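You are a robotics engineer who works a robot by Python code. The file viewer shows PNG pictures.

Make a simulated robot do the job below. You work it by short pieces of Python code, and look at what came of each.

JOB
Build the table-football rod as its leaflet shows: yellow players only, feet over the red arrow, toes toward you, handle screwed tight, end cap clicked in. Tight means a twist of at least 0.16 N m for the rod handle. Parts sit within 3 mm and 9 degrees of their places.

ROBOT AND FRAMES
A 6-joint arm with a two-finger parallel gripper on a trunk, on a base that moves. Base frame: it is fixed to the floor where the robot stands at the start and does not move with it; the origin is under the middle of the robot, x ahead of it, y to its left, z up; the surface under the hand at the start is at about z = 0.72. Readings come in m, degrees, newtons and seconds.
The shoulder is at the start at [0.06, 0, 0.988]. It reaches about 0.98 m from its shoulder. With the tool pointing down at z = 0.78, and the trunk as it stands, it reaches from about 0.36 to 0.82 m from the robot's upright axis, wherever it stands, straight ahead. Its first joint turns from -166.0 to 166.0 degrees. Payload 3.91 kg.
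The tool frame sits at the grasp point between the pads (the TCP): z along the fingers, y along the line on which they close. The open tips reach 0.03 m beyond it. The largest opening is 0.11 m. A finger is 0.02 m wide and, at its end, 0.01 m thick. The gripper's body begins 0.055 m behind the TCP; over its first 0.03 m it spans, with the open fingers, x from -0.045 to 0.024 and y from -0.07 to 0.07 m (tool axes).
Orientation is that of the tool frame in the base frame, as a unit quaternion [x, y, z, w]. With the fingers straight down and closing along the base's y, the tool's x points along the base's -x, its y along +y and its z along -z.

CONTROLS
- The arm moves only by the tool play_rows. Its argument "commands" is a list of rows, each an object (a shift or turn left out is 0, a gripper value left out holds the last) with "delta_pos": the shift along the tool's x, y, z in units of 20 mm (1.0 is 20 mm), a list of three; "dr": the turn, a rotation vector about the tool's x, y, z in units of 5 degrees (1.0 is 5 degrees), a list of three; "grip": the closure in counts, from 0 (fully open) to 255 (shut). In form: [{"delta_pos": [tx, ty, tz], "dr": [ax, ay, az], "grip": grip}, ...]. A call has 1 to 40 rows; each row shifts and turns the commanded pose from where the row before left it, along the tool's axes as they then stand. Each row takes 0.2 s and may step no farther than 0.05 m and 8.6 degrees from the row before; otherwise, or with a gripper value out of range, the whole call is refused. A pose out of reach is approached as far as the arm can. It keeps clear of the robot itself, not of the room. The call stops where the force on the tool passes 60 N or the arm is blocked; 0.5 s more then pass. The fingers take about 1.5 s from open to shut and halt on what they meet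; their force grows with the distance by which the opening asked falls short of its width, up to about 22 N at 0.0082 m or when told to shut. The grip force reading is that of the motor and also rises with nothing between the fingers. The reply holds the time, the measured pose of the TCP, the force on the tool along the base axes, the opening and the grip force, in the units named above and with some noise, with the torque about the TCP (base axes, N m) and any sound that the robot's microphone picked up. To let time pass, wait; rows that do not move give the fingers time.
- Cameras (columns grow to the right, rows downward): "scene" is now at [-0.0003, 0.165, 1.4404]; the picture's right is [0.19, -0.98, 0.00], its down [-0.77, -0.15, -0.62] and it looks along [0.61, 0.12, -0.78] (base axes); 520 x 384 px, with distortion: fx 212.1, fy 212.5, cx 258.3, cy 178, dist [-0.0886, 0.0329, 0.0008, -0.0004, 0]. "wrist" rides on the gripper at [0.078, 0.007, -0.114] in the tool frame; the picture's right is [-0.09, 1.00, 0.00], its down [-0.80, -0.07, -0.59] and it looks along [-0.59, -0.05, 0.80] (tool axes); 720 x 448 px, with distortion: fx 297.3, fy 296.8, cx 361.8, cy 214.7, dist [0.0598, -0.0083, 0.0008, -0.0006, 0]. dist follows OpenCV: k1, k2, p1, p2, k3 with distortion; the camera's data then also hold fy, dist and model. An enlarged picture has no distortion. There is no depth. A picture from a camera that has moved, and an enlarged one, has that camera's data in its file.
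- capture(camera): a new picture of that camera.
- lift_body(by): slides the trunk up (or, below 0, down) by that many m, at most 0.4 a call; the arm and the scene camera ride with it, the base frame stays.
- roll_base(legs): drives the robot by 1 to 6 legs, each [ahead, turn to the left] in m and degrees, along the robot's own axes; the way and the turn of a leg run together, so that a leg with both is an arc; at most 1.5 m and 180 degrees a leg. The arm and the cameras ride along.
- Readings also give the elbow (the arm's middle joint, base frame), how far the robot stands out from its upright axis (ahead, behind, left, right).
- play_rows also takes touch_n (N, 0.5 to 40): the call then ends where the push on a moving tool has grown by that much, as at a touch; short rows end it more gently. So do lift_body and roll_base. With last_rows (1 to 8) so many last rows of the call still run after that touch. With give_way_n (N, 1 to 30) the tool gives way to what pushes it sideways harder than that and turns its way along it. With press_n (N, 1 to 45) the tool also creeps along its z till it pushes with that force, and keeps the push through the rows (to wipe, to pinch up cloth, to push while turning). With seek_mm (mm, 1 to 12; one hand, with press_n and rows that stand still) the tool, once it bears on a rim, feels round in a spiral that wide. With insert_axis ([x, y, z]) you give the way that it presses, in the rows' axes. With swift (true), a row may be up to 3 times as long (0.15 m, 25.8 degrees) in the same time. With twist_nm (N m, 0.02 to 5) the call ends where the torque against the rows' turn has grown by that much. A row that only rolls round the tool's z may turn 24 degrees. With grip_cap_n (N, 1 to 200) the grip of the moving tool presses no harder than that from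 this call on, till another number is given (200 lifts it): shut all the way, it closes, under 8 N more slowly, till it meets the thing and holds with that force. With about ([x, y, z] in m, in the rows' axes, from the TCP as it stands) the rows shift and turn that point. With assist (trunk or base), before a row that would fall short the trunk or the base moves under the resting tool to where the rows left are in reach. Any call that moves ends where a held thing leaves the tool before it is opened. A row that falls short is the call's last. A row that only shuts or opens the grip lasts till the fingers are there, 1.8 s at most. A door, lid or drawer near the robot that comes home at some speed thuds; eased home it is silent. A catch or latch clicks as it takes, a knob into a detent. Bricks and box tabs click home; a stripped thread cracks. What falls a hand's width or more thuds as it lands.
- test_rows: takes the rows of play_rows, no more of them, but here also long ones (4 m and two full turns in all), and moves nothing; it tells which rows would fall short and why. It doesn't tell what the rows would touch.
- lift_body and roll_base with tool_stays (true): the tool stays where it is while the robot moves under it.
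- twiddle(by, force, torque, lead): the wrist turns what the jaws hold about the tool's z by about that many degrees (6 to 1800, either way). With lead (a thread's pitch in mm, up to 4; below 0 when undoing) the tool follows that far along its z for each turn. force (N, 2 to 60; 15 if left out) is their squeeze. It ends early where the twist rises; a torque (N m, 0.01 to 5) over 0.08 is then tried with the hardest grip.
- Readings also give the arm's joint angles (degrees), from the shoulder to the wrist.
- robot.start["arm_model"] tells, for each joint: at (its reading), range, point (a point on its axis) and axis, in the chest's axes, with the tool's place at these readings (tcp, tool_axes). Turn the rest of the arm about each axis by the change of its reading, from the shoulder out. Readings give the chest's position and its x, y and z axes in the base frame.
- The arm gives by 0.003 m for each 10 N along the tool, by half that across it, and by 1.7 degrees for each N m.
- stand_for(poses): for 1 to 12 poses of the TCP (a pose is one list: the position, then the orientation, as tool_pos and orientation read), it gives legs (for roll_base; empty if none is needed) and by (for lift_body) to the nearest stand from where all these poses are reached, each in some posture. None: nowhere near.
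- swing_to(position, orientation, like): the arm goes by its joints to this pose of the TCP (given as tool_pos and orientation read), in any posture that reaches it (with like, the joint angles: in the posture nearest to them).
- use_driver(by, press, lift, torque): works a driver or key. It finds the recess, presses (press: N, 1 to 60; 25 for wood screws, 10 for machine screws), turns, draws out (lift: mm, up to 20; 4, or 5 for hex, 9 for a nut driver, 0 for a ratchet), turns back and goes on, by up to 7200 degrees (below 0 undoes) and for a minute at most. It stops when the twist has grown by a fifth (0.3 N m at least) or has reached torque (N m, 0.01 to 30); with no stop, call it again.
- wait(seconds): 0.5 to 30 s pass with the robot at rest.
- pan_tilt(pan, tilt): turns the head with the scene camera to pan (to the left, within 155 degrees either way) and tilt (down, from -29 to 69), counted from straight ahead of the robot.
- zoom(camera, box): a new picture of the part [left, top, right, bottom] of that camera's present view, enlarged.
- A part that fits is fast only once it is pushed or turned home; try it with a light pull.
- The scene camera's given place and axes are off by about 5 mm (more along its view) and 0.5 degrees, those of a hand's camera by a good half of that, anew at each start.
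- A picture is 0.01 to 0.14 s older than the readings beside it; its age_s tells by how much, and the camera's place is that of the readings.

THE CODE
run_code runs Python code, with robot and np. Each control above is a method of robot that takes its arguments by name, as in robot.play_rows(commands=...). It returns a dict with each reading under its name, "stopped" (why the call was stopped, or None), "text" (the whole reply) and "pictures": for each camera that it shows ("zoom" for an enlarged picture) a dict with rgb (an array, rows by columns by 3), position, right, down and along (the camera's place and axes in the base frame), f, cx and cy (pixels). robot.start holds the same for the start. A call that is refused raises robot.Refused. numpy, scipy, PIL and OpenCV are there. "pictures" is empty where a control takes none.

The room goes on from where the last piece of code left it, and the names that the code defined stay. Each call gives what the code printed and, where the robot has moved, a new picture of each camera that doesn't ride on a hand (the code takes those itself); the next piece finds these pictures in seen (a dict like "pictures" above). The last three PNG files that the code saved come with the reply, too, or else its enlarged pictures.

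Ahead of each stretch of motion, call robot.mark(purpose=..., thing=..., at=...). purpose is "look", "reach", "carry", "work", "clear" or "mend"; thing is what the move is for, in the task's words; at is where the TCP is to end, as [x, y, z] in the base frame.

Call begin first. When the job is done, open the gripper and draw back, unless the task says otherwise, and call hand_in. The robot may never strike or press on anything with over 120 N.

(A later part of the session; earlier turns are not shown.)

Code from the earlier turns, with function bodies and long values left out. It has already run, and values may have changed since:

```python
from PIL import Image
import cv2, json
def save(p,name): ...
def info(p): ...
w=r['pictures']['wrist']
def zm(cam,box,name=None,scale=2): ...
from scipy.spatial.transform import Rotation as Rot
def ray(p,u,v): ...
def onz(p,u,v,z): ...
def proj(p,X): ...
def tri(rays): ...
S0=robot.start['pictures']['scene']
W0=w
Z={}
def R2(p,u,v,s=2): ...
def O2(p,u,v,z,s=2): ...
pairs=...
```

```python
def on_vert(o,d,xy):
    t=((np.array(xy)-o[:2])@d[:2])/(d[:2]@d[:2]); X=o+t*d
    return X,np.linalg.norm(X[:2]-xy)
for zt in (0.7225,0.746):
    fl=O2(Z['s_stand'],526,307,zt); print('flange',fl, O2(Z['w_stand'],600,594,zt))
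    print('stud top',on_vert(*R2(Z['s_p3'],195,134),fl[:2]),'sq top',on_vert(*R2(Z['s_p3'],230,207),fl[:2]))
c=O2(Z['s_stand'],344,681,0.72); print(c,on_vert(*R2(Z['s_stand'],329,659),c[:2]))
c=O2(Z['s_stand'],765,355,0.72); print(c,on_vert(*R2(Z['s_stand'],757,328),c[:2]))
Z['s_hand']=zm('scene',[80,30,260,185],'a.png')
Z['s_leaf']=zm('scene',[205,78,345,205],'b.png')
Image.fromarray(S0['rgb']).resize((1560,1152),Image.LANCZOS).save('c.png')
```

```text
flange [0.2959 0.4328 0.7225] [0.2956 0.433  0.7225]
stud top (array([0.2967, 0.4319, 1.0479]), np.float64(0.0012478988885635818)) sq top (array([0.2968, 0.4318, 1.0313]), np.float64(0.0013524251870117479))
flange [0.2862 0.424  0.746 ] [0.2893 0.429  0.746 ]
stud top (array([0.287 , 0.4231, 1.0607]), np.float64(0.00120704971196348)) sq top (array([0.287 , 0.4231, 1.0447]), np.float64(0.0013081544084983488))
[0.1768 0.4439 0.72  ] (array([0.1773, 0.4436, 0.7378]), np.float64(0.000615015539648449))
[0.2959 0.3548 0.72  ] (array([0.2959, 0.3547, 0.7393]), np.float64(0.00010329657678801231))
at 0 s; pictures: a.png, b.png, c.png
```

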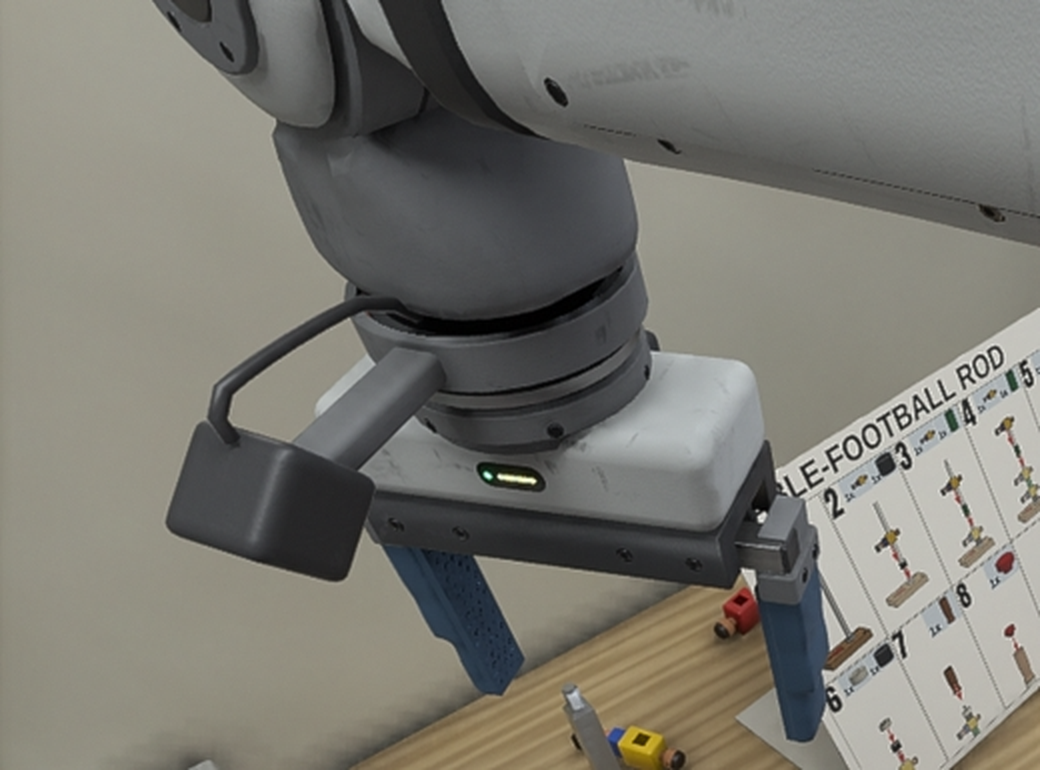

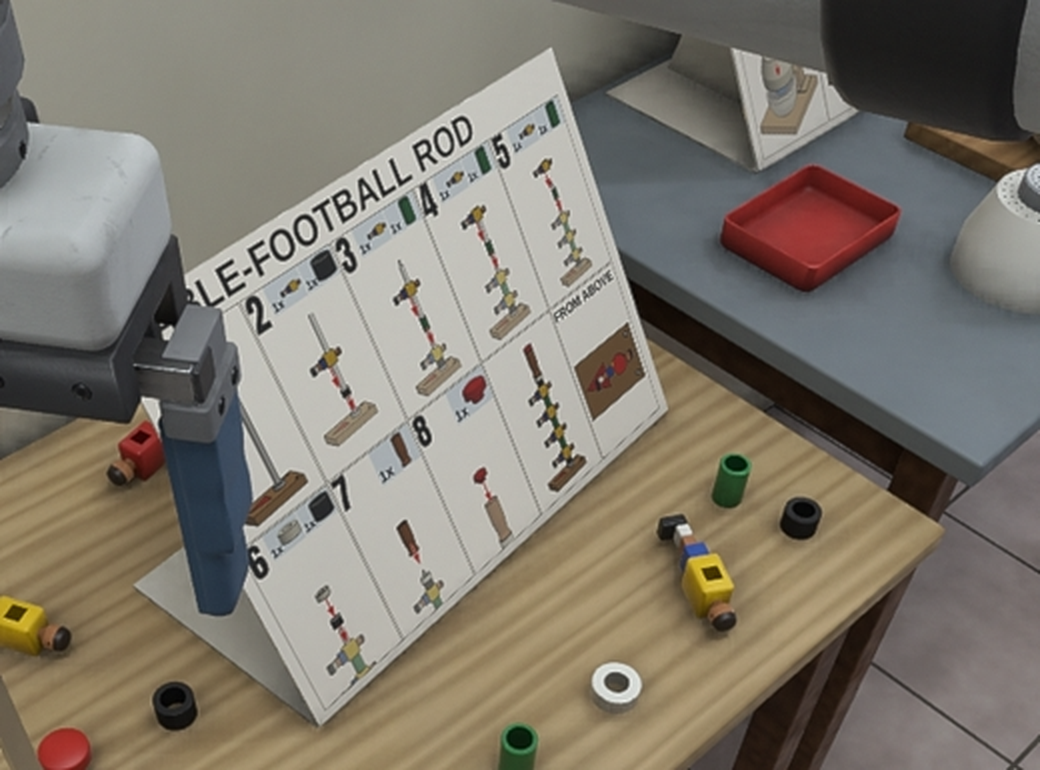

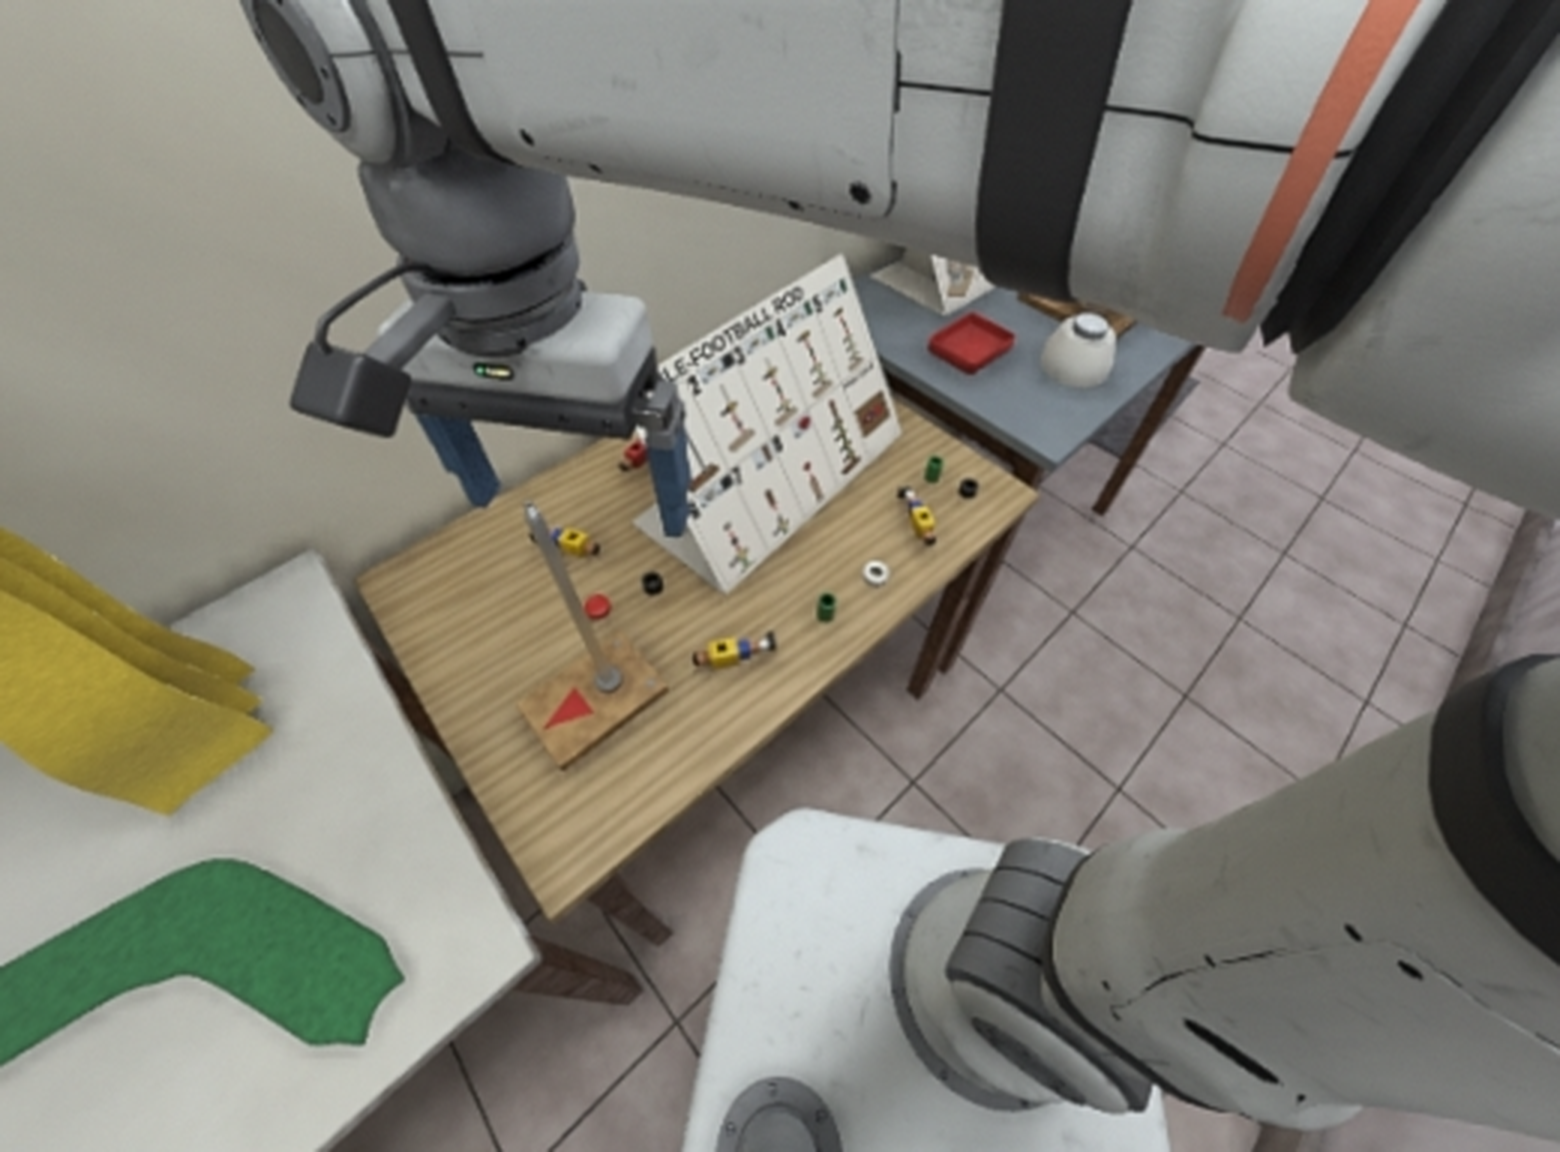

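```python
ZT=0.715
LA=O2(Z['s_leaf'],320,724,ZT); LB=O2(Z['s_leaf'],667,410,ZT); LC=O2(Z['s_leaf'],134,586,ZT)
e=(LB-LA)/np.linalg.norm(LB-LA)
o,d=R2(Z['s_leaf'],551,47); LT=o+d*((LB-o)@e)/(d@e)
print(LA,LB,LC,LT,np.linalg.norm(LB-LA),np.linalg.norm(LT-LB),'top left',LA+LT-LB)
AM=robot.start['arm_model']
AP=np.array(AM['point']);AA=np.array(AM['axis']);AT=np.array(AM['at']);AR=np.array(AM['range'])
T0=np.eye(4);T0[:3,:3]=np.array(AM['tool_axes']).T;T0[:3,3]=AM['tcp']
def fk(q,chest=None):
    M=np.eye(4) if chest is None else chest.copy(); pts=[]
    for i in range(7):
        pts.append(M[:3,:3]@AP[i]+M[:3,3])
        if np.linalg.norm(AA[i])>0:
            R=Rot.from_rotvec(AA[i]/np.linalg.norm(AA[i])*np.radians(q[i]-AT[i])).as_matrix()
            J=np.eye(4);J[:3,:3]=R;J[:3,3]=AP[i]-R@AP[i];M=M@J
    return M@T0,np.array(pts)
from scipy.optimize import least_squares
def chest_of(r):
    C=np.eye(4);C[:3,:3]=np.array(r['chest axes']).T;C[:3,3]=r['chest position'];return C
IDX=[0,1,3,4,5,6]
def ik(p,R,q0,chest):
    def f(x):
        q=np.zeros(7);q[IDX]=x;T,_=fk(q,chest)
        return np.r_[(T[:3,3]-p)*10,Rot.from_matrix(R.T@T[:3,:3]).as_rotvec()]
    x0=np.clip(np.array(q0,float)[IDX],AR[IDX,0]+.01,AR[IDX,1]-.01)
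    s=least_squares(f,x0,bounds=(AR[IDX,0],AR[IDX,1]),x_scale=50)
    q=np.zeros(7);q[IDX]=s.x
    return q,np.linalg.norm(s.fun)
def ori(yaw,tilt):
    # fingers lean toward the horizontal direction yaw by tilt from straight down; camera trails (tilt>0: camera underneath)
    y=np.radians(yaw);t=np.radians(tilt)
    h=np.array([np.cos(y),np.sin(y),0]);zz=h*np.sin(t)+np.array([0,0,-np.cos(t)])
    yy=np.array([-np.sin(y),np.cos(y),0]);return np.stack([np.cross(yy,zz),yy,zz],1)
CH=chest_of(robot.start); Q0=np.array(robot.start['joint angles'])
print(fk(Q0,CH))
# player axes
for n,p,h,hd,ft in (('p1',Z['s_p1'],(312,427),(226,469),(481,414)),('p3',Z['s_p3'],(456,322),(572,392),(366,305)),('p2',Z['s_leaf'],(711,573),(722,616),(683,534))):
    H=O2(p,*h,ZT+.03);A=O2(p,*hd,ZT+.015);B=O2(p,*ft,ZT+.023);print(n,H,np.degrees(np.arctan2(*(B-A)[1::-1])))
print(np.degrees(np.arctan2(*(O2(Z['s_stand'],261,514,.735)-O2(Z['s_stand'],631,246,.735))[1::-1])))
```

```text
[0.4509 0.3215 0.715 ] [0.814  0.1094 0.715 ] [0.5436 0.4878 0.715 ] [0.8903 0.2401 0.9783] 0.42046366259118306 0.30369308141524737 top left [0.5273 0.4522 0.9783]
(array([[-1.    , -0.0001, -0.    ,  0.2172],
       [-0.0001,  1.    ,  0.0001,  0.3267],
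       [ 0.    ,  0.0001, -1.    ,  1.187 ],
       [ 0.    ,  0.    ,  0.    ,  1.    ]]), array([[ 0.0598, -0.0001,  0.8289],
       [ 0.0598, -0.0001,  0.9889],
       [ 0.0538, -0.0128,  1.108 ],
       [ 0.0558, -0.0084,  1.3905],
       [ 0.1085,  0.1011,  1.4166],
       [ 0.2172,  0.3267,  1.392 ],
       [ 0.2172,  0.3267,  1.322 ]]))
p1 [0.3537 0.3008 0.745 ] -68.29937418379679
p3 [0.4808 0.548  0.745 ] 79.47854474112644
p2 [0.6133 0.0682 0.745 ] 26.606705732378952
142.8950940018467
at 0 s; pictures: none, as the robot has not moved
```

```python
def boxpts(x,y,z,n=6):
    g=np.stack(np.meshgrid(np.linspace(*x,n),np.linspace(*y,2*n+1),np.linspace(*z,n),indexing='ij'),-1)
    m=np.ones(g.shape[:3],bool);m[1:-1,1:-1,1:-1]=False
    return g[m]
def ring(r,z,n=36,c=(0,0)):
    a=np.linspace(0,2*np.pi,n,endpoint=False);return np.stack([c[0]+r*np.cos(a),c[1]+r*np.sin(a),np.full(n,z)],1)
def sph(c,r,n=150):
    i=np.arange(n)+.5;ph=np.arccos(1-2*i/n);th=np.pi*(1+5**.5)*i
    return np.array(c)+r*np.stack([np.cos(th)*np.sin(ph),np.sin(th)*np.sin(ph),np.cos(ph)],1)
def pose_of(r): return np.array(r['tool_pos']),Rot.from_quat(r['orientation']).as_matrix()
def draw(p,sets,name,s=2):
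    im=cv2.resize(p['rgb'],None,fx=s,fy=s,interpolation=cv2.INTER_CUBIC)
    for X,col in sets:
        for u,v in proj(p,X):
            if abs(u)<5000 and abs(v)<5000: cv2.circle(im,(int(round(((u+.5)*s-.5)*16)),int(round(((v+.5)*s-.5)*16))),20,col,-1,cv2.LINE_AA,4)
    Image.fromarray(im).save(name)
p0,R0=pose_of(robot.start)
zz=zm('scene',[60,0,300,185])
tw=lambda X:X@R0.T+p0
draw(zz,[(tw(boxpts((-.045,.024),(-.06,.06),(-.105,-.055),2)),(255,0,0)),(tw(ring(.04,-.13)),(0,255,0)),(tw(ring(.04,-.16)),(0,255,255)),(tw(sph((.087,.007,-.125),.025)),(255,255,0)),(tw(sph((0,0,-.205),.055,400)),(255,0,255)),(tw(boxpts((-.01,.01),(.055,.065),(0,.03),2)),(255,255,255)),(tw(boxpts((-.01,.01),(-.065,-.055),(0,.03),2)),(255,255,255))],'a.png')
draw(W0,[(tw(boxpts((-.01,.01),(.055,.065),(0,.03),2)),(255,255,255)),(tw(boxpts((-.01,.01),(-.065,-.055),(0,.03),2)),(255,255,255)),(tw(boxpts((.024,.024),(-.06,.06),(-.055,-.055),3)),(255,0,0))],'b.png')
```

```text
at 0 s; pictures: a.png, b.png
```

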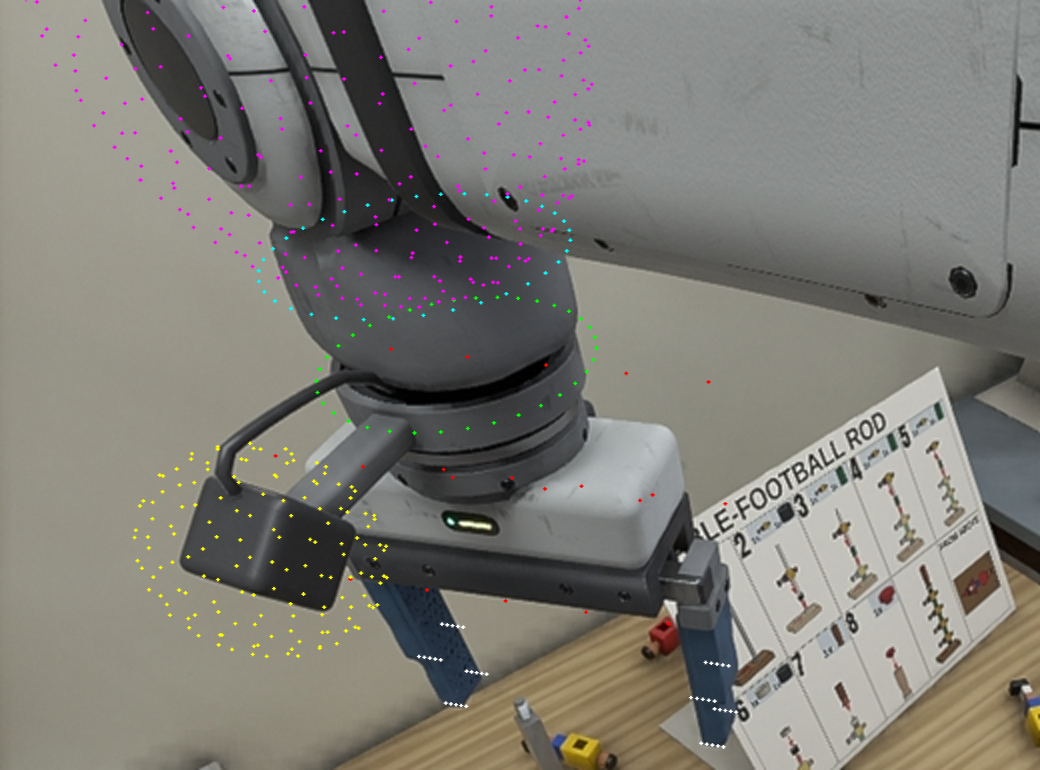

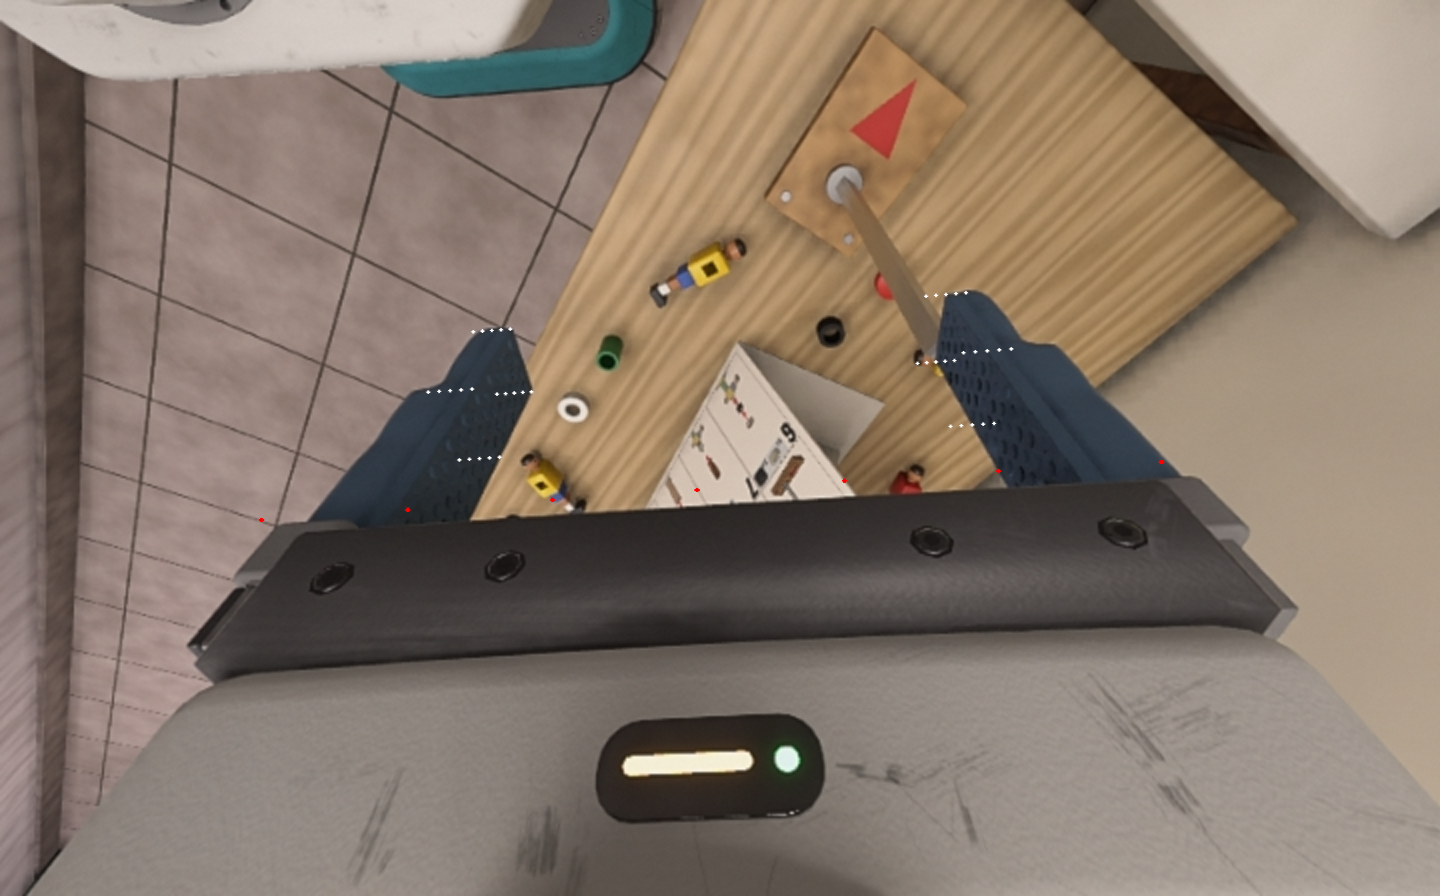

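```python
from scipy.spatial.transform import Slerp
from scipy.spatial import cKDTree
from scipy.ndimage import gaussian_filter1d
for i in range(4):
    r=robot.capture(camera='wrist'); print({k:v for k,v in r.items() if k not in('pictures','text')}, r['pictures']['wrist']['position'])
ROD=np.array([0.291,0.429]); RODTOP=1.056
def quad(a,b,c,n=70,m=50):
    s,t=np.meshgrid(np.linspace(0,1,n),np.linspace(0,1,m));return a+s.reshape(-1,1)*(b-a)+t.reshape(-1,1)*(c-a)
def build_obs():
    global OBS
    LTL=LA+LT-LB
    leaf=np.vstack([quad(LA,LB,LTL),quad(LA,LB,LC),quad(LC+.25*(LB-LA),LC+.75*(LB-LA),LTL+.25*(LB-LA))])
    rod=np.c_[np.tile(ROD,(120,1)),np.linspace(ZT,RODTOP,120)]
    OBS=dict(leaf=(cKDTree(leaf),0.002),rod=(cKDTree(rod),0.0085))
build_obs()
def hand_pts(gap):
    g=gap/2
    P=[boxpts((-.01,.01),(g,g+.011),(0,.03),3),boxpts((-.01,.01),(-g-.011,-g),(0,.03),3),boxpts((-.012,.012),(g,g+.018),(-.055,0),4),boxpts((-.012,.012),(-g-.018,-g),(-.055,0),4),
       boxpts((-.045,.024),(-max(.06,g+.016),max(.06,g+.016)),(-.1,-.055),7),ring(.04,-.11),ring(.04,-.13),ring(.04,-.15),ring(.042,-.17),sph((.087,.007,-.125),.025),sph((0,0,-.205),.055,400)]
    return np.vstack(P)
def clear(p,R,q,gap,chest):
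    X=hand_pts(gap)@R.T+p
    _,J=fk(q,chest)
    fa=J[4]+np.linspace(-.3,1,25)[:,None]*(J[5]-J[4])
    out={}
    for k,(t,rad) in OBS.items():
        out[k]=round(float(min(t.query(X)[0].min(),t.query(fa)[0].min()-.06)-rad),3)
    out['tab']=round(float(X[:,2].min()-ZT),3)
    return out
G=np.array([0,0,.018])
def tcp(g,R,G_=None): return np.array(g,float)-R@(G if G_ is None else G_)
def trypose(name,g,yaw,tilt,gap=.05,q0=None,chest=None):
    chest=CH if chest is None else chest
    R=ori(yaw,tilt);p=tcp(g,R)
    if q0 is None: q0=[-np.degrees(np.arctan2(g[1],g[0]-.06)),30,0,100,0,30,0]
    q,e=ik(p,R,q0,chest);print(name,yaw,tilt,q.round(0),round(e,3),clear(p,R,q,gap,chest));return q
B1=O2(Z['s_p3'],907,565,ZT+.02);print(B1)
for yaw in (20,30,40,50): trypose('b1',[*B1[:2],ZT+.017],yaw,45)
for z in (1.09,1.0,.9,.8,.76):
    for yaw in (30,53): trypose('rod %.2f'%z,[*ROD,z],yaw,45,.026)
for z in (1.09,.9,.78): trypose('rod feet %.2f'%z,[*ROD,z],-37,45,.026)
for z in (1.09,.92,.85): trypose('rod head %.2f'%z,[*ROD,z],143,45,.026)
trypose('p1',[.354,.301,ZT+.017],111.7,45);trypose('p3',[.481,.548,ZT+.017],79.5,45);trypose('p2',[.613,.068,ZT+.017],26.6,45)
```

```text
{'stopped': None, 'taken': ''} [0.1395 0.3345 1.3012]
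{'stopped': None, 'taken': ''} [0.1395 0.3345 1.3012]
{'stopped': None, 'taken': ''} [0.1395 0.3345 1.3012]
{'stopped': None, 'taken': ''} [0.1395 0.3345 1.3012]
[0.4391 0.4199 0.735 ]
b1 20 45 [-58.  46.   0. 121.  48. -35. -14.] 0.0 {'leaf': 0.024, 'rod': -0.005, 'tab': 0.001}
b1 30 45 [-55.  45.   0. 124.  31. -35.  -8.] 0.0 {'leaf': 0.023, 'rod': 0.02, 'tab': 0.001}
b1 40 45 [-51.  45.   0. 125.  14. -35.  -3.] 0.0 {'leaf': 0.016, 'rod': 0.034, 'tab': 0.001}
b1 50 45 [-47.  45.   0. 126.  -4. -35.   1.] 0.0 {'leaf': 0.006, 'rod': 0.051, 'tab': 0.001}
rod 1.09 30 45 [-75.  -3.   0. 121. -52.  39.  80.] 0.0 {'leaf': 0.239, 'rod': 0.014, 'tab': 0.359}
rod 1.09 53 45 [-66.  -7.   0. 125. -28.  19.  36.] 0.0 {'leaf': 0.235, 'rod': 0.014, 'tab': 0.359}
rod 1.00 30 45 [-75.   4.   0. 129. -71.  32. 104.] 0.0 {'leaf': 0.207, 'rod': 0.005, 'tab': 0.269}
rod 1.00 53 45 [-66.   0.   0. 134. -81.   9.  90.] 0.0 {'leaf': 0.203, 'rod': 0.005, 'tab': 0.269}
rod 0.90 30 45 [ -75.   16.    0.  134. -100.   30.  137.] 0.0 {'leaf': 0.18, 'rod': 0.005, 'tab': 0.169}
rod 0.90 53 45 [-66.  13.   0. 139.  28. -19. -18.] 0.0 {'leaf': 0.179, 'rod': 0.005, 'tab': 0.169}
rod 0.80 30 45 [ -75.   32.    0.  135. -123.   37.  164.] 0.0 {'leaf': 0.164, 'rod': 0.005, 'tab': 0.069}
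rod 0.80 53 45 [-66.  30.   0. 140.  16. -36.  -4.] 0.0 {'leaf': 0.164, 'rod': 0.005, 'tab': 0.069}
rod 0.76 30 45 [ -75.   38.    0.  134. -129.   40.  172.] 0.0 {'leaf': 0.162, 'rod': 0.005, 'tab': 0.029}
rod 0.76 53 45 [-66.  37.   0. 139.  14. -42.  -1.] 0.0 {'leaf': 0.153, 'rod': 0.005, 'tab': 0.029}
rod feet 1.09 -37 45 [-79.  21.   0.  91. -40.  91. 123.] 0.0 {'leaf': 0.235, 'rod': 0.014, 'tab': 0.359}
rod feet 0.90 -37 45 [-79.  34.   0. 103. -42.  72. 140.] 0.0 {'leaf': 0.183, 'rod': 0.005, 'tab': 0.169}
rod feet 0.78 -37 45 [-79.  46.   0. 103. -46.  63. 149.] 0.0 {'leaf': 0.172, 'rod': 0.005, 'tab': 0.049}
rod head 1.09 143 45 [ -43.   15.    0.  100.   45.   79. -114.] 0.0 {'leaf': 0.199, 'rod': 0.014, 'tab': 0.359}
rod head 0.92 143 45 [ -43.   27.    0.  111.   51.   63. -133.] 0.0 {'leaf': 0.111, 'rod': 0.005, 'tab': 0.189}
rod head 0.85 143 45 [ -43.   34.    0.  113.   55.   58. -141.] 0.0 {'leaf': 0.077, 'rod': 0.005, 'tab': 0.119}
p1 111.7 45 [ -24.   44.    0.  130.   85.   45. -170.] 0.0 {'leaf': 0.057, 'rod': 0.119, 'tab': 0.001}
p3 79.5 45 [-45.  54.   0.  98. -67. -26.  39.] 0.0 {'leaf': -0.014, 'rod': 0.071, 'tab': 0.001}
p2 26.6 45 [  0.  45.   0. 125. -33. -36.   8.] 0.0 {'leaf': 0.104, 'rod': 0.388, 'tab': 0.001}
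at 0 s; pictures: none, as the robot has not moved
```

```python
def make_path(p0,R0,wps,v=0.04,w=7.0,blend=1.2,acc=3):
    P=[np.array(p0,float)]+[np.array(a[0],float) for a in wps]; Rs=[R0]+[a[1] for a in wps]
    s=[0.]
    for i in range(1,len(P)):
        ang=np.degrees(Rot.from_matrix(Rs[i-1].T@Rs[i]).magnitude())
        s.append(s[-1]+max(np.linalg.norm(P[i]-P[i-1])/v,ang/w,1e-3))
    s=np.array(s);L=s[-1];N=max(int(L*20),40);ss=np.linspace(0,L,N)
    PP=np.stack([np.interp(ss,s,np.array(P)[:,k]) for k in range(3)],1)
    QQ=Slerp(s,Rot.from_matrix(Rs))(np.clip(ss,0,L)).as_quat()
    for i in range(1,N):
        if QQ[i]@QQ[i-1]<0: QQ[i]*=-1
    A=np.c_[PP,QQ]
    if len(wps)>1 and blend>0:
        E=np.vstack([2*A[0]-A[:0:-1],A,2*A[-1]-A[-2::-1]])
        A=gaussian_filter1d(E,blend*0.5*N/L,axis=0,mode='nearest')[N-1:2*N-1]
    n=1
    while True:
        k=np.arange(n);sp=np.minimum(1,np.minimum(k+1,n-k)/acc)
        if sp.sum()>=L: break
        n+=1
    t=np.cumsum(sp)/sp.sum()*L
    B=np.stack([np.interp(t,ss,A[:,k]) for k in range(7)],1)
    return [(b[:3],Rot.from_quat(b[3:]).as_matrix()) for b in B]
def cnt(gap): return float(np.clip(255*(1-gap/0.11),0,255))
def to_rows(p,R,path,grip=None):
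    rows=[]
    for p1,R1 in path:
        row=dict(delta_pos=(R.T@(p1-p)/0.02).tolist(),dr=(np.degrees(Rot.from_matrix(R.T@R1).as_rotvec())/5).tolist())
        if grip is not None: row['grip']=grip
        rows.append(row);p,R=p1,R1
    return rows
def sim(path,q,chest,gap=.05,every=1,verbose=True):
    mn={};mx=0;me=0
    for i,(p,R) in enumerate(path):
        q1,e=ik(p,R,q,chest);c=clear(p,R,q1,gap,chest);mx=max(mx,np.abs(q1-q).max());me=max(me,e);q=q1
        for k in c: mn[k]=min(mn.get(k,9),c[k])
        if verbose and (i%every==0 or i==len(path)-1): print(i,p.round(3),q.round(0),round(e,3),c)
    print('rows',len(path),'min clear',mn,'max joint step',round(mx,1),'ik err',round(me,3),'end q',q.round(0));return q
C2=CH.copy();C2[2,3]+=.18
q,_=ik(p0,R0,Q0,C2);print(q)
RA=ori(15,12);pA=tcp([.43,.41,1.16],RA)
qA=sim(make_path(p0,R0,[(pA,RA)]),q,C2,.05,2)
for z in (1.1,1.0,.9,.8,.735): qB=trypose('b1 %.2f'%z,[.439,.42,z],36,45,chest=C2,q0=[-50,30,0,130,20,-30,0])
for z in (1.09,1.0,.9,.8,.76): trypose('rod %.2f'%z,[*ROD,z],53,45,.026,chest=C2,q0=[-50,30,0,130,20,-30,0])
RB=ori(38,45);pB=tcp([.385,.38,.86],RB);qB,_=ik(pB,RB,qB,C2)
for t in np.linspace(0,1,11):
    qq=qA+(qB-qA)*t;T,_=fk(qq,C2);print(T[:3,3],qq.round(0),clear(T[:3,3],T[:3,:3],qq,.05,C2))
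```

```text
[-64.2005  -0.253    0.     124.7313  -0.1282  55.477   64.2789]
0 [0.23  0.331 1.185] [-63.   1.   0. 124.  -1.  55.  63.] 0.0 {'leaf': 0.347, 'rod': 0.12, 'tab': 0.44}
2 [0.287 0.354 1.183] [-59.   6.   0. 117.  -4.  54.  56.] 0.0 {'leaf': 0.295, 'rod': 0.096, 'tab': 0.437}
4 [0.357 0.381 1.18 ] [-54.  13.   0. 109.  -7.  52.  48.] 0.0 {'leaf': 0.238, 'rod': 0.1, 'tab': 0.434}
6 [0.415 0.404 1.178] [-51.  19.   0. 101.  -9.  51.  42.] 0.0 {'leaf': 0.2, 'rod': 0.135, 'tab': 0.432}
7 [0.426 0.409 1.178] [-51.  20.   0. 100.  -9.  51.  41.] 0.0 {'leaf': 0.194, 'rod': 0.144, 'tab': 0.431}
rows 8 min clear {'leaf': 0.194, 'rod': 0.092, 'tab': 0.431} max joint step 4.6 ik err 0.0 end q [-51.  20.   0. 100.  -9.  51.  41.]
b1 1.10 36 45 [-52.  19.   0. 125.  56. -14. -44.] 0.0 {'leaf': 0.136, 'rod': 0.089, 'tab': 0.369}
b1 1.00 36 45 [-52.  32.   0. 127.  28. -25. -14.] 0.0 {'leaf': 0.074, 'rod': 0.03, 'tab': 0.269}
b1 0.90 36 45 [-52.  47.   0. 124.  20. -36.  -4.] 0.0 {'leaf': 0.029, 'rod': 0.029, 'tab': 0.169}
b1 0.80 36 45 [-52.  61.   0. 118.  17. -44.  -0.] 0.0 {'leaf': 0.021, 'rod': 0.029, 'tab': 0.069}
b1 0.73 36 45 [-52.  71.   0. 111.  16. -47.   1.] 0.0 {'leaf': 0.022, 'rod': 0.029, 'tab': 0.004}
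rod 1.09 53 45 [-66.  12.   0. 139.  31. -18. -21.] 0.0 {'leaf': 0.235, 'rod': 0.014, 'tab': 0.359}
rod 1.00 53 45 [-66.  27.   0. 140.  17. -32.  -5.] 0.0 {'leaf': 0.203, 'rod': 0.005, 'tab': 0.269}
rod 0.90 53 45 [-66.  44.   0. 138.  12. -47.   1.] 0.0 {'leaf': 0.179, 'rod': 0.005, 'tab': 0.169}
rod 0.80 53 45 [-66.  61.   0. 130.  11. -56.   3.] 0.0 {'leaf': 0.164, 'rod': 0.005, 'tab': 0.069}
rod 0.76 53 45 [-66.  68.   0. 126.  11. -59.   4.] 0.0 {'leaf': 0.153, 'rod': 0.005, 'tab': 0.029}
[0.4264 0.409  1.1776] [-51.  20.   0. 100.  -9.  51.  41.] {'leaf': 0.194, 'rod': 0.144, 'tab': 0.431}
[0.4237 0.4269 1.1322] [-51.  24.   0. 103.  -7.  41.  37.] {'leaf': 0.153, 'rod': 0.122, 'tab': 0.384}
[0.4193 0.4401 1.0894] [-52.  27.   0. 106.  -4.  31.  33.] {'leaf': 0.117, 'rod': 0.104, 'tab': 0.339}
[0.414  0.4483 1.0495] [-52.  30.   0. 110.  -2.  21.  29.] {'leaf': 0.093, 'rod': 0.062, 'tab': 0.298}
[0.4082 0.4514 1.0127] [-52.  33.   0. 113.   1.  11.  25.] {'leaf': 0.083, 'rod': 0.028, 'tab': 0.26}
[0.4023 0.4495 0.9793] [-53.  36.   0. 116.   3.   1.  21.] {'leaf': 0.077, 'rod': 0.02, 'tab': 0.227}
[0.3966 0.4426 0.9495] [-53.  39.   0. 120.   6.  -9.  17.] {'leaf': 0.074, 'rod': 0.018, 'tab': 0.197}
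[0.3911 0.431  0.9236] [-53.  42.   0. 123.   8. -19.  13.] {'leaf': 0.071, 'rod': 0.003, 'tab': 0.172}
[0.3858 0.4149 0.902 ] [-54.  45.   0. 126.  11. -29.   9.] {'leaf': 0.068, 'rod': 0.005, 'tab': 0.153}
[0.3805 0.3951 0.8849] [-54.  48.   0. 129.  13. -39.   5.] {'leaf': 0.067, 'rod': 0.015, 'tab': 0.138}
[0.375  0.3722 0.8727] [-55.  51.   0. 133.  16. -49.   2.] {'leaf': 0.071, 'rod': 0.028, 'tab': 0.129}
at 0 s; pictures: none, as the robot has not moved
```

```python
LOG=[]
def show(r):
    global last
    last=r
    print({k:r[k] for k in r if k in('stopped','time_s','tool_pos','orientation','contact_force','moment','finger_gap','finger_force','joint angles','chest position')}, {k:r[k] for k in r if k not in robot.start and k!='pictures'})
def wcap(name=None):
    p=robot.capture(camera='wrist')['pictures']['wrist'];LOG.append((last,p))
    if name: Image.fromarray(p['rgb']).resize((1440,896),Image.LANCZOS).save(name)
    return p
CP,CR=np.array([0.2175,0.327,1.187]),ori(0,0)
def go(wps,grip=None,v=0.04,w=7.0,blend=1.2,acc=3,test=True,**kw):
    global CP,CR
    path=make_path(CP,CR,wps,v,w,blend,acc);rows=to_rows(CP,CR,path,grip)
    assert len(rows)<=40,len(rows)
    r=robot.play_rows(commands=rows,**kw);show(r)
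    CP,CR=path[-1]
    pm,Rm=pose_of(r);print('rows',len(rows),'err mm',((pm-CP)*1000).round(1),'deg',np.degrees(Rot.from_matrix(Rm@CR.T).as_rotvec()).round(2))
    if r['stopped']: CP,CR=pm,Rm
    return r
def test(wps,v=0.04,w=7.0,blend=1.2,gap=.05,every=3,verbose=False):
    path=make_path(CP,CR,wps,v,w,blend)
    q=sim(path,np.array(last['joint angles']),chest_of(last),gap,every,verbose)
    print(robot.test_rows(commands=to_rows(CP,CR,path)[:40])['text']);return q
last=robot.start;LOG.append((last,W0))
robot.mark(purpose='reach',thing='first black bumper',at=tcp([.439,.42,.735],ori(36,45)).tolist())
r=robot.lift_body(by=0.17,tool_stays=True);show(r);print(r['text'])
CP,_=pose_of(r)
W1=wcap()
test([(pA,RA)])
```

```text
{'stopped': None, 'time_s': 3.1, 'tool_pos': [0.2172, 0.328, 1.185], 'orientation': [0.0, 1.0, 0.0, 0.001], 'contact_force': [1.3, -0.2, -1.0], 'moment': [0.01, 0.0, -0.01], 'finger_gap': 0.1101, 'finger_force': 0.0, 'joint angles': [-64.3, -0.9, 0.0, 123.7, 0.0, 57.2, 64.3], 'chest position': [-0.0002, -0.0002, 1.1562]} {}
time_s: 3.1
tool_pos: [0.2172, 0.328, 1.185]
orientation: [0.0, 1.0, 0.0, 0.001]
contact_force: [1.3, -0.2, -1.0]
moment: [0.01, 0.0, -0.01]
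finger_gap: 0.1101
finger_force: 0.0
joint angles: [-64.3, -0.9, 0.0, 123.7, 0.0, 57.2, 64.3]
elbow: [0.0715, 0.0281, 1.5575]
trunk travel left (down, up): [-0.583, 0.027]
robot x, y, heading: [-0.0014, 0.002, 0.1]
stands out: [0.271, 0.26, 0.397, 0.263]
chest position: [-0.0002, -0.0002, 1.1562]
chest axes: [[1.0, 0.0, 0.0], [0.0, 1.0, -0.0001], [0.0, 0.0001, 1.0]]
head pan, tilt: [11.1, 51.7]
rows 8 min clear {'leaf': 0.194, 'rod': 0.091, 'tab': 0.431} max joint step 4.5 ik err 0.0 end q [-51.  20.   0.  99.  -9.  52.  41.]
every row is in reach
at 3 s; pictures: scene
```

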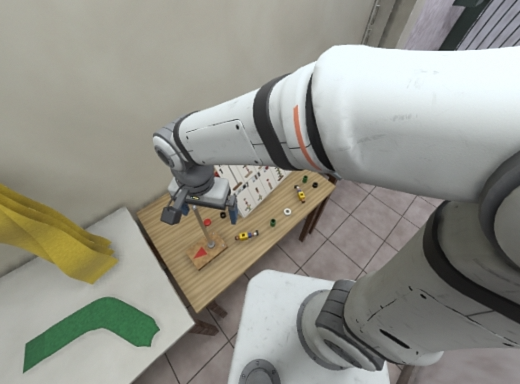

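```python
print(W1['position'],W0['position'])
CP=np.array([0.2175,0.327,1.187])+W1['position']-W0['position']
r=go([(pA,RA)])
W2=wcap('a.png');info(W2)
```

```text
[0.1395 0.3352 1.3004] [0.1395 0.3345 1.3012]
{'stopped': None, 'time_s': 5.1, 'tool_pos': [0.4291, 0.408, 1.1785], 'orientation': [-0.128, 0.986, 0.013, 0.105], 'contact_force': [0.2, 0.3, -0.3], 'moment': [0.02, -0.03, -0.01], 'finger_gap': 0.1101, 'finger_force': 0.1, 'joint angles': [-50.5, 19.7, 0.0, 98.6, -8.9, 52.1, 40.6], 'chest position': [-0.0001, -0.0001, 1.1561]} {"joints allow a turn about the tool's z of": [130.0, -210.0]}
rows 8 err mm [ 2.7 -1.   0.9] deg [-0.03 -0.16 -0.21]
{'position': array([0.3304, 0.3893, 1.2744]), 'right': array([-0.1708,  0.9852,  0.0183]), 'down': array([0.6553, 0.0997, 0.7488]), 'along': array([ 0.7358,  0.1399, -0.6625]), 'f': 297.3, 'cx': 361.8, 'cy': 214.7, 'fy': 296.8, 'dist': array([ 0.0598, -0.0083,  0.0008, -0.0006,  0.    ]), 'model': 'radial', 'age_s': 0.04, 'rgb': (448, 720, 3)}
at 5 s; pictures: scene, a.png
```

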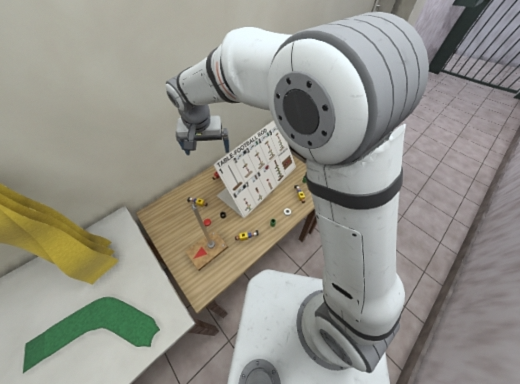

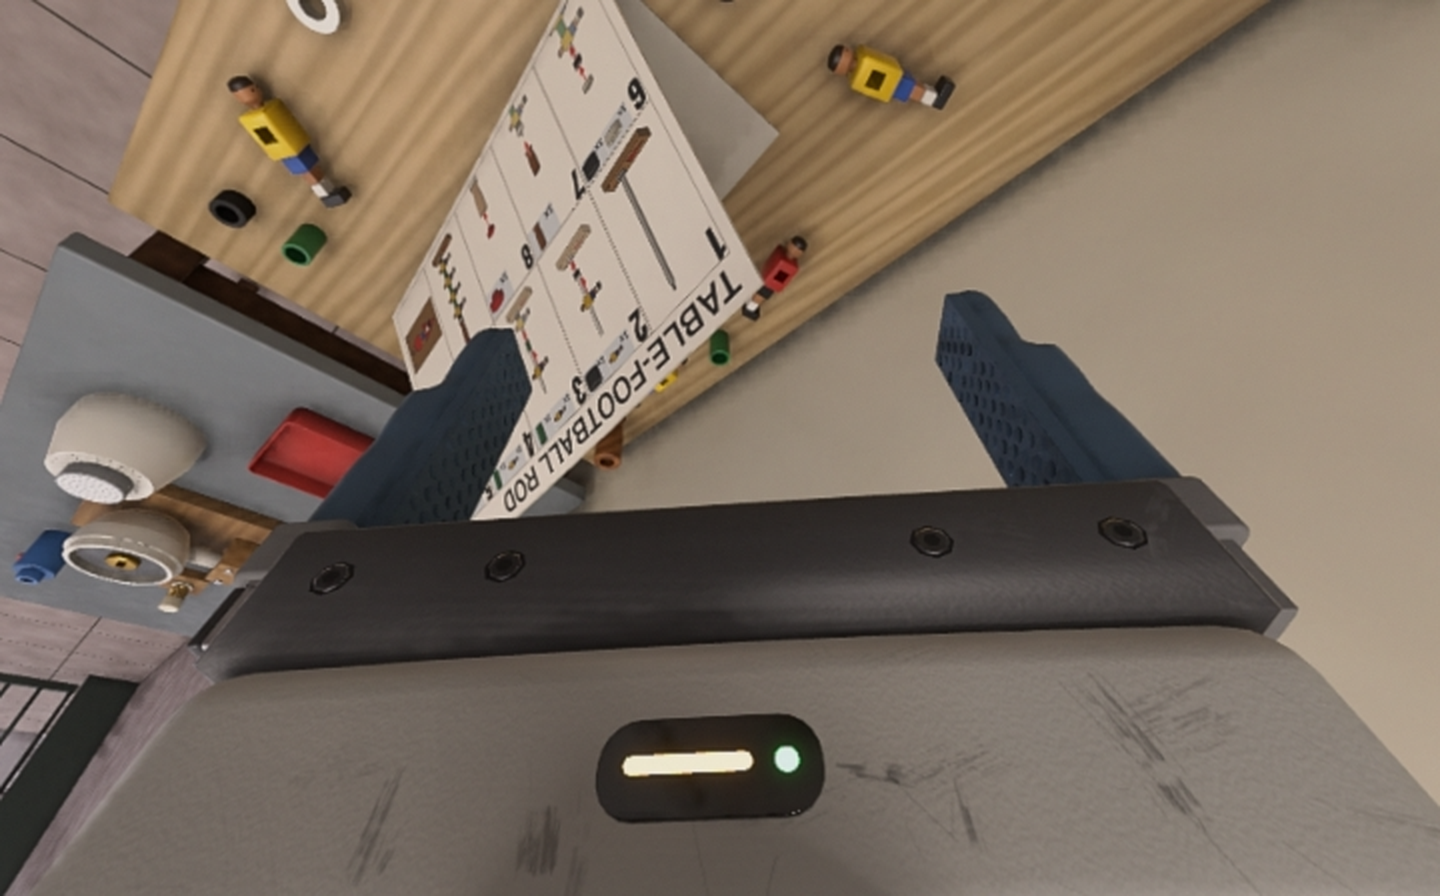

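```python
Z['w2_back']=zm('wrist',[270,115,450,245],'a.png')
Z['w2_p3']=zm('wrist',[370,5,490,80],'b.png')
Z['w2_p2']=zm('wrist',[40,0,240,170],'c.png')
Z['s2_stand']=zm('scene',[165,190,265,275])
Z['s2_leaf']=zm('scene',[205,115,320,225])
for n,(u,v,h) in dict(g3=(720,357,.04),p4=(665,381,.03),handle=(608,461,.1),edge1=(1265,2,0),edge2=(640,436,0),red=(782,277,.03),p3=(876,78,.03)).items(): print(n,O2(W2,u,v,ZT+h))
print(tri([R2(W2,778,132),R2(W0,884,404),R2(Z['s_leaf'],134,586)]))
print(tri([R2(W2,778,132),R2(W0,884,404)]))
```

```text
g3 [0.7824 0.4725 0.755 ]
p4 [0.84  0.414 0.745]
handle [0.919  0.3551 0.815 ]
edge1 [0.3989 0.8337 0.715 ]
edge2 [0.9827 0.3908 0.715 ]
red [0.6724 0.5196 0.745 ]
p3 [0.4818 0.5485 0.745 ]
(array([0.5437, 0.4868, 0.7189]), [0.0012698167118872495, 0.0029273834393483615, 0.002421943010962358])
(array([0.5388, 0.4845, 0.7308]), [0.0010519611974776728, 0.0010519611974775353])
at 5 s; pictures: a.png, b.png, c.png
```

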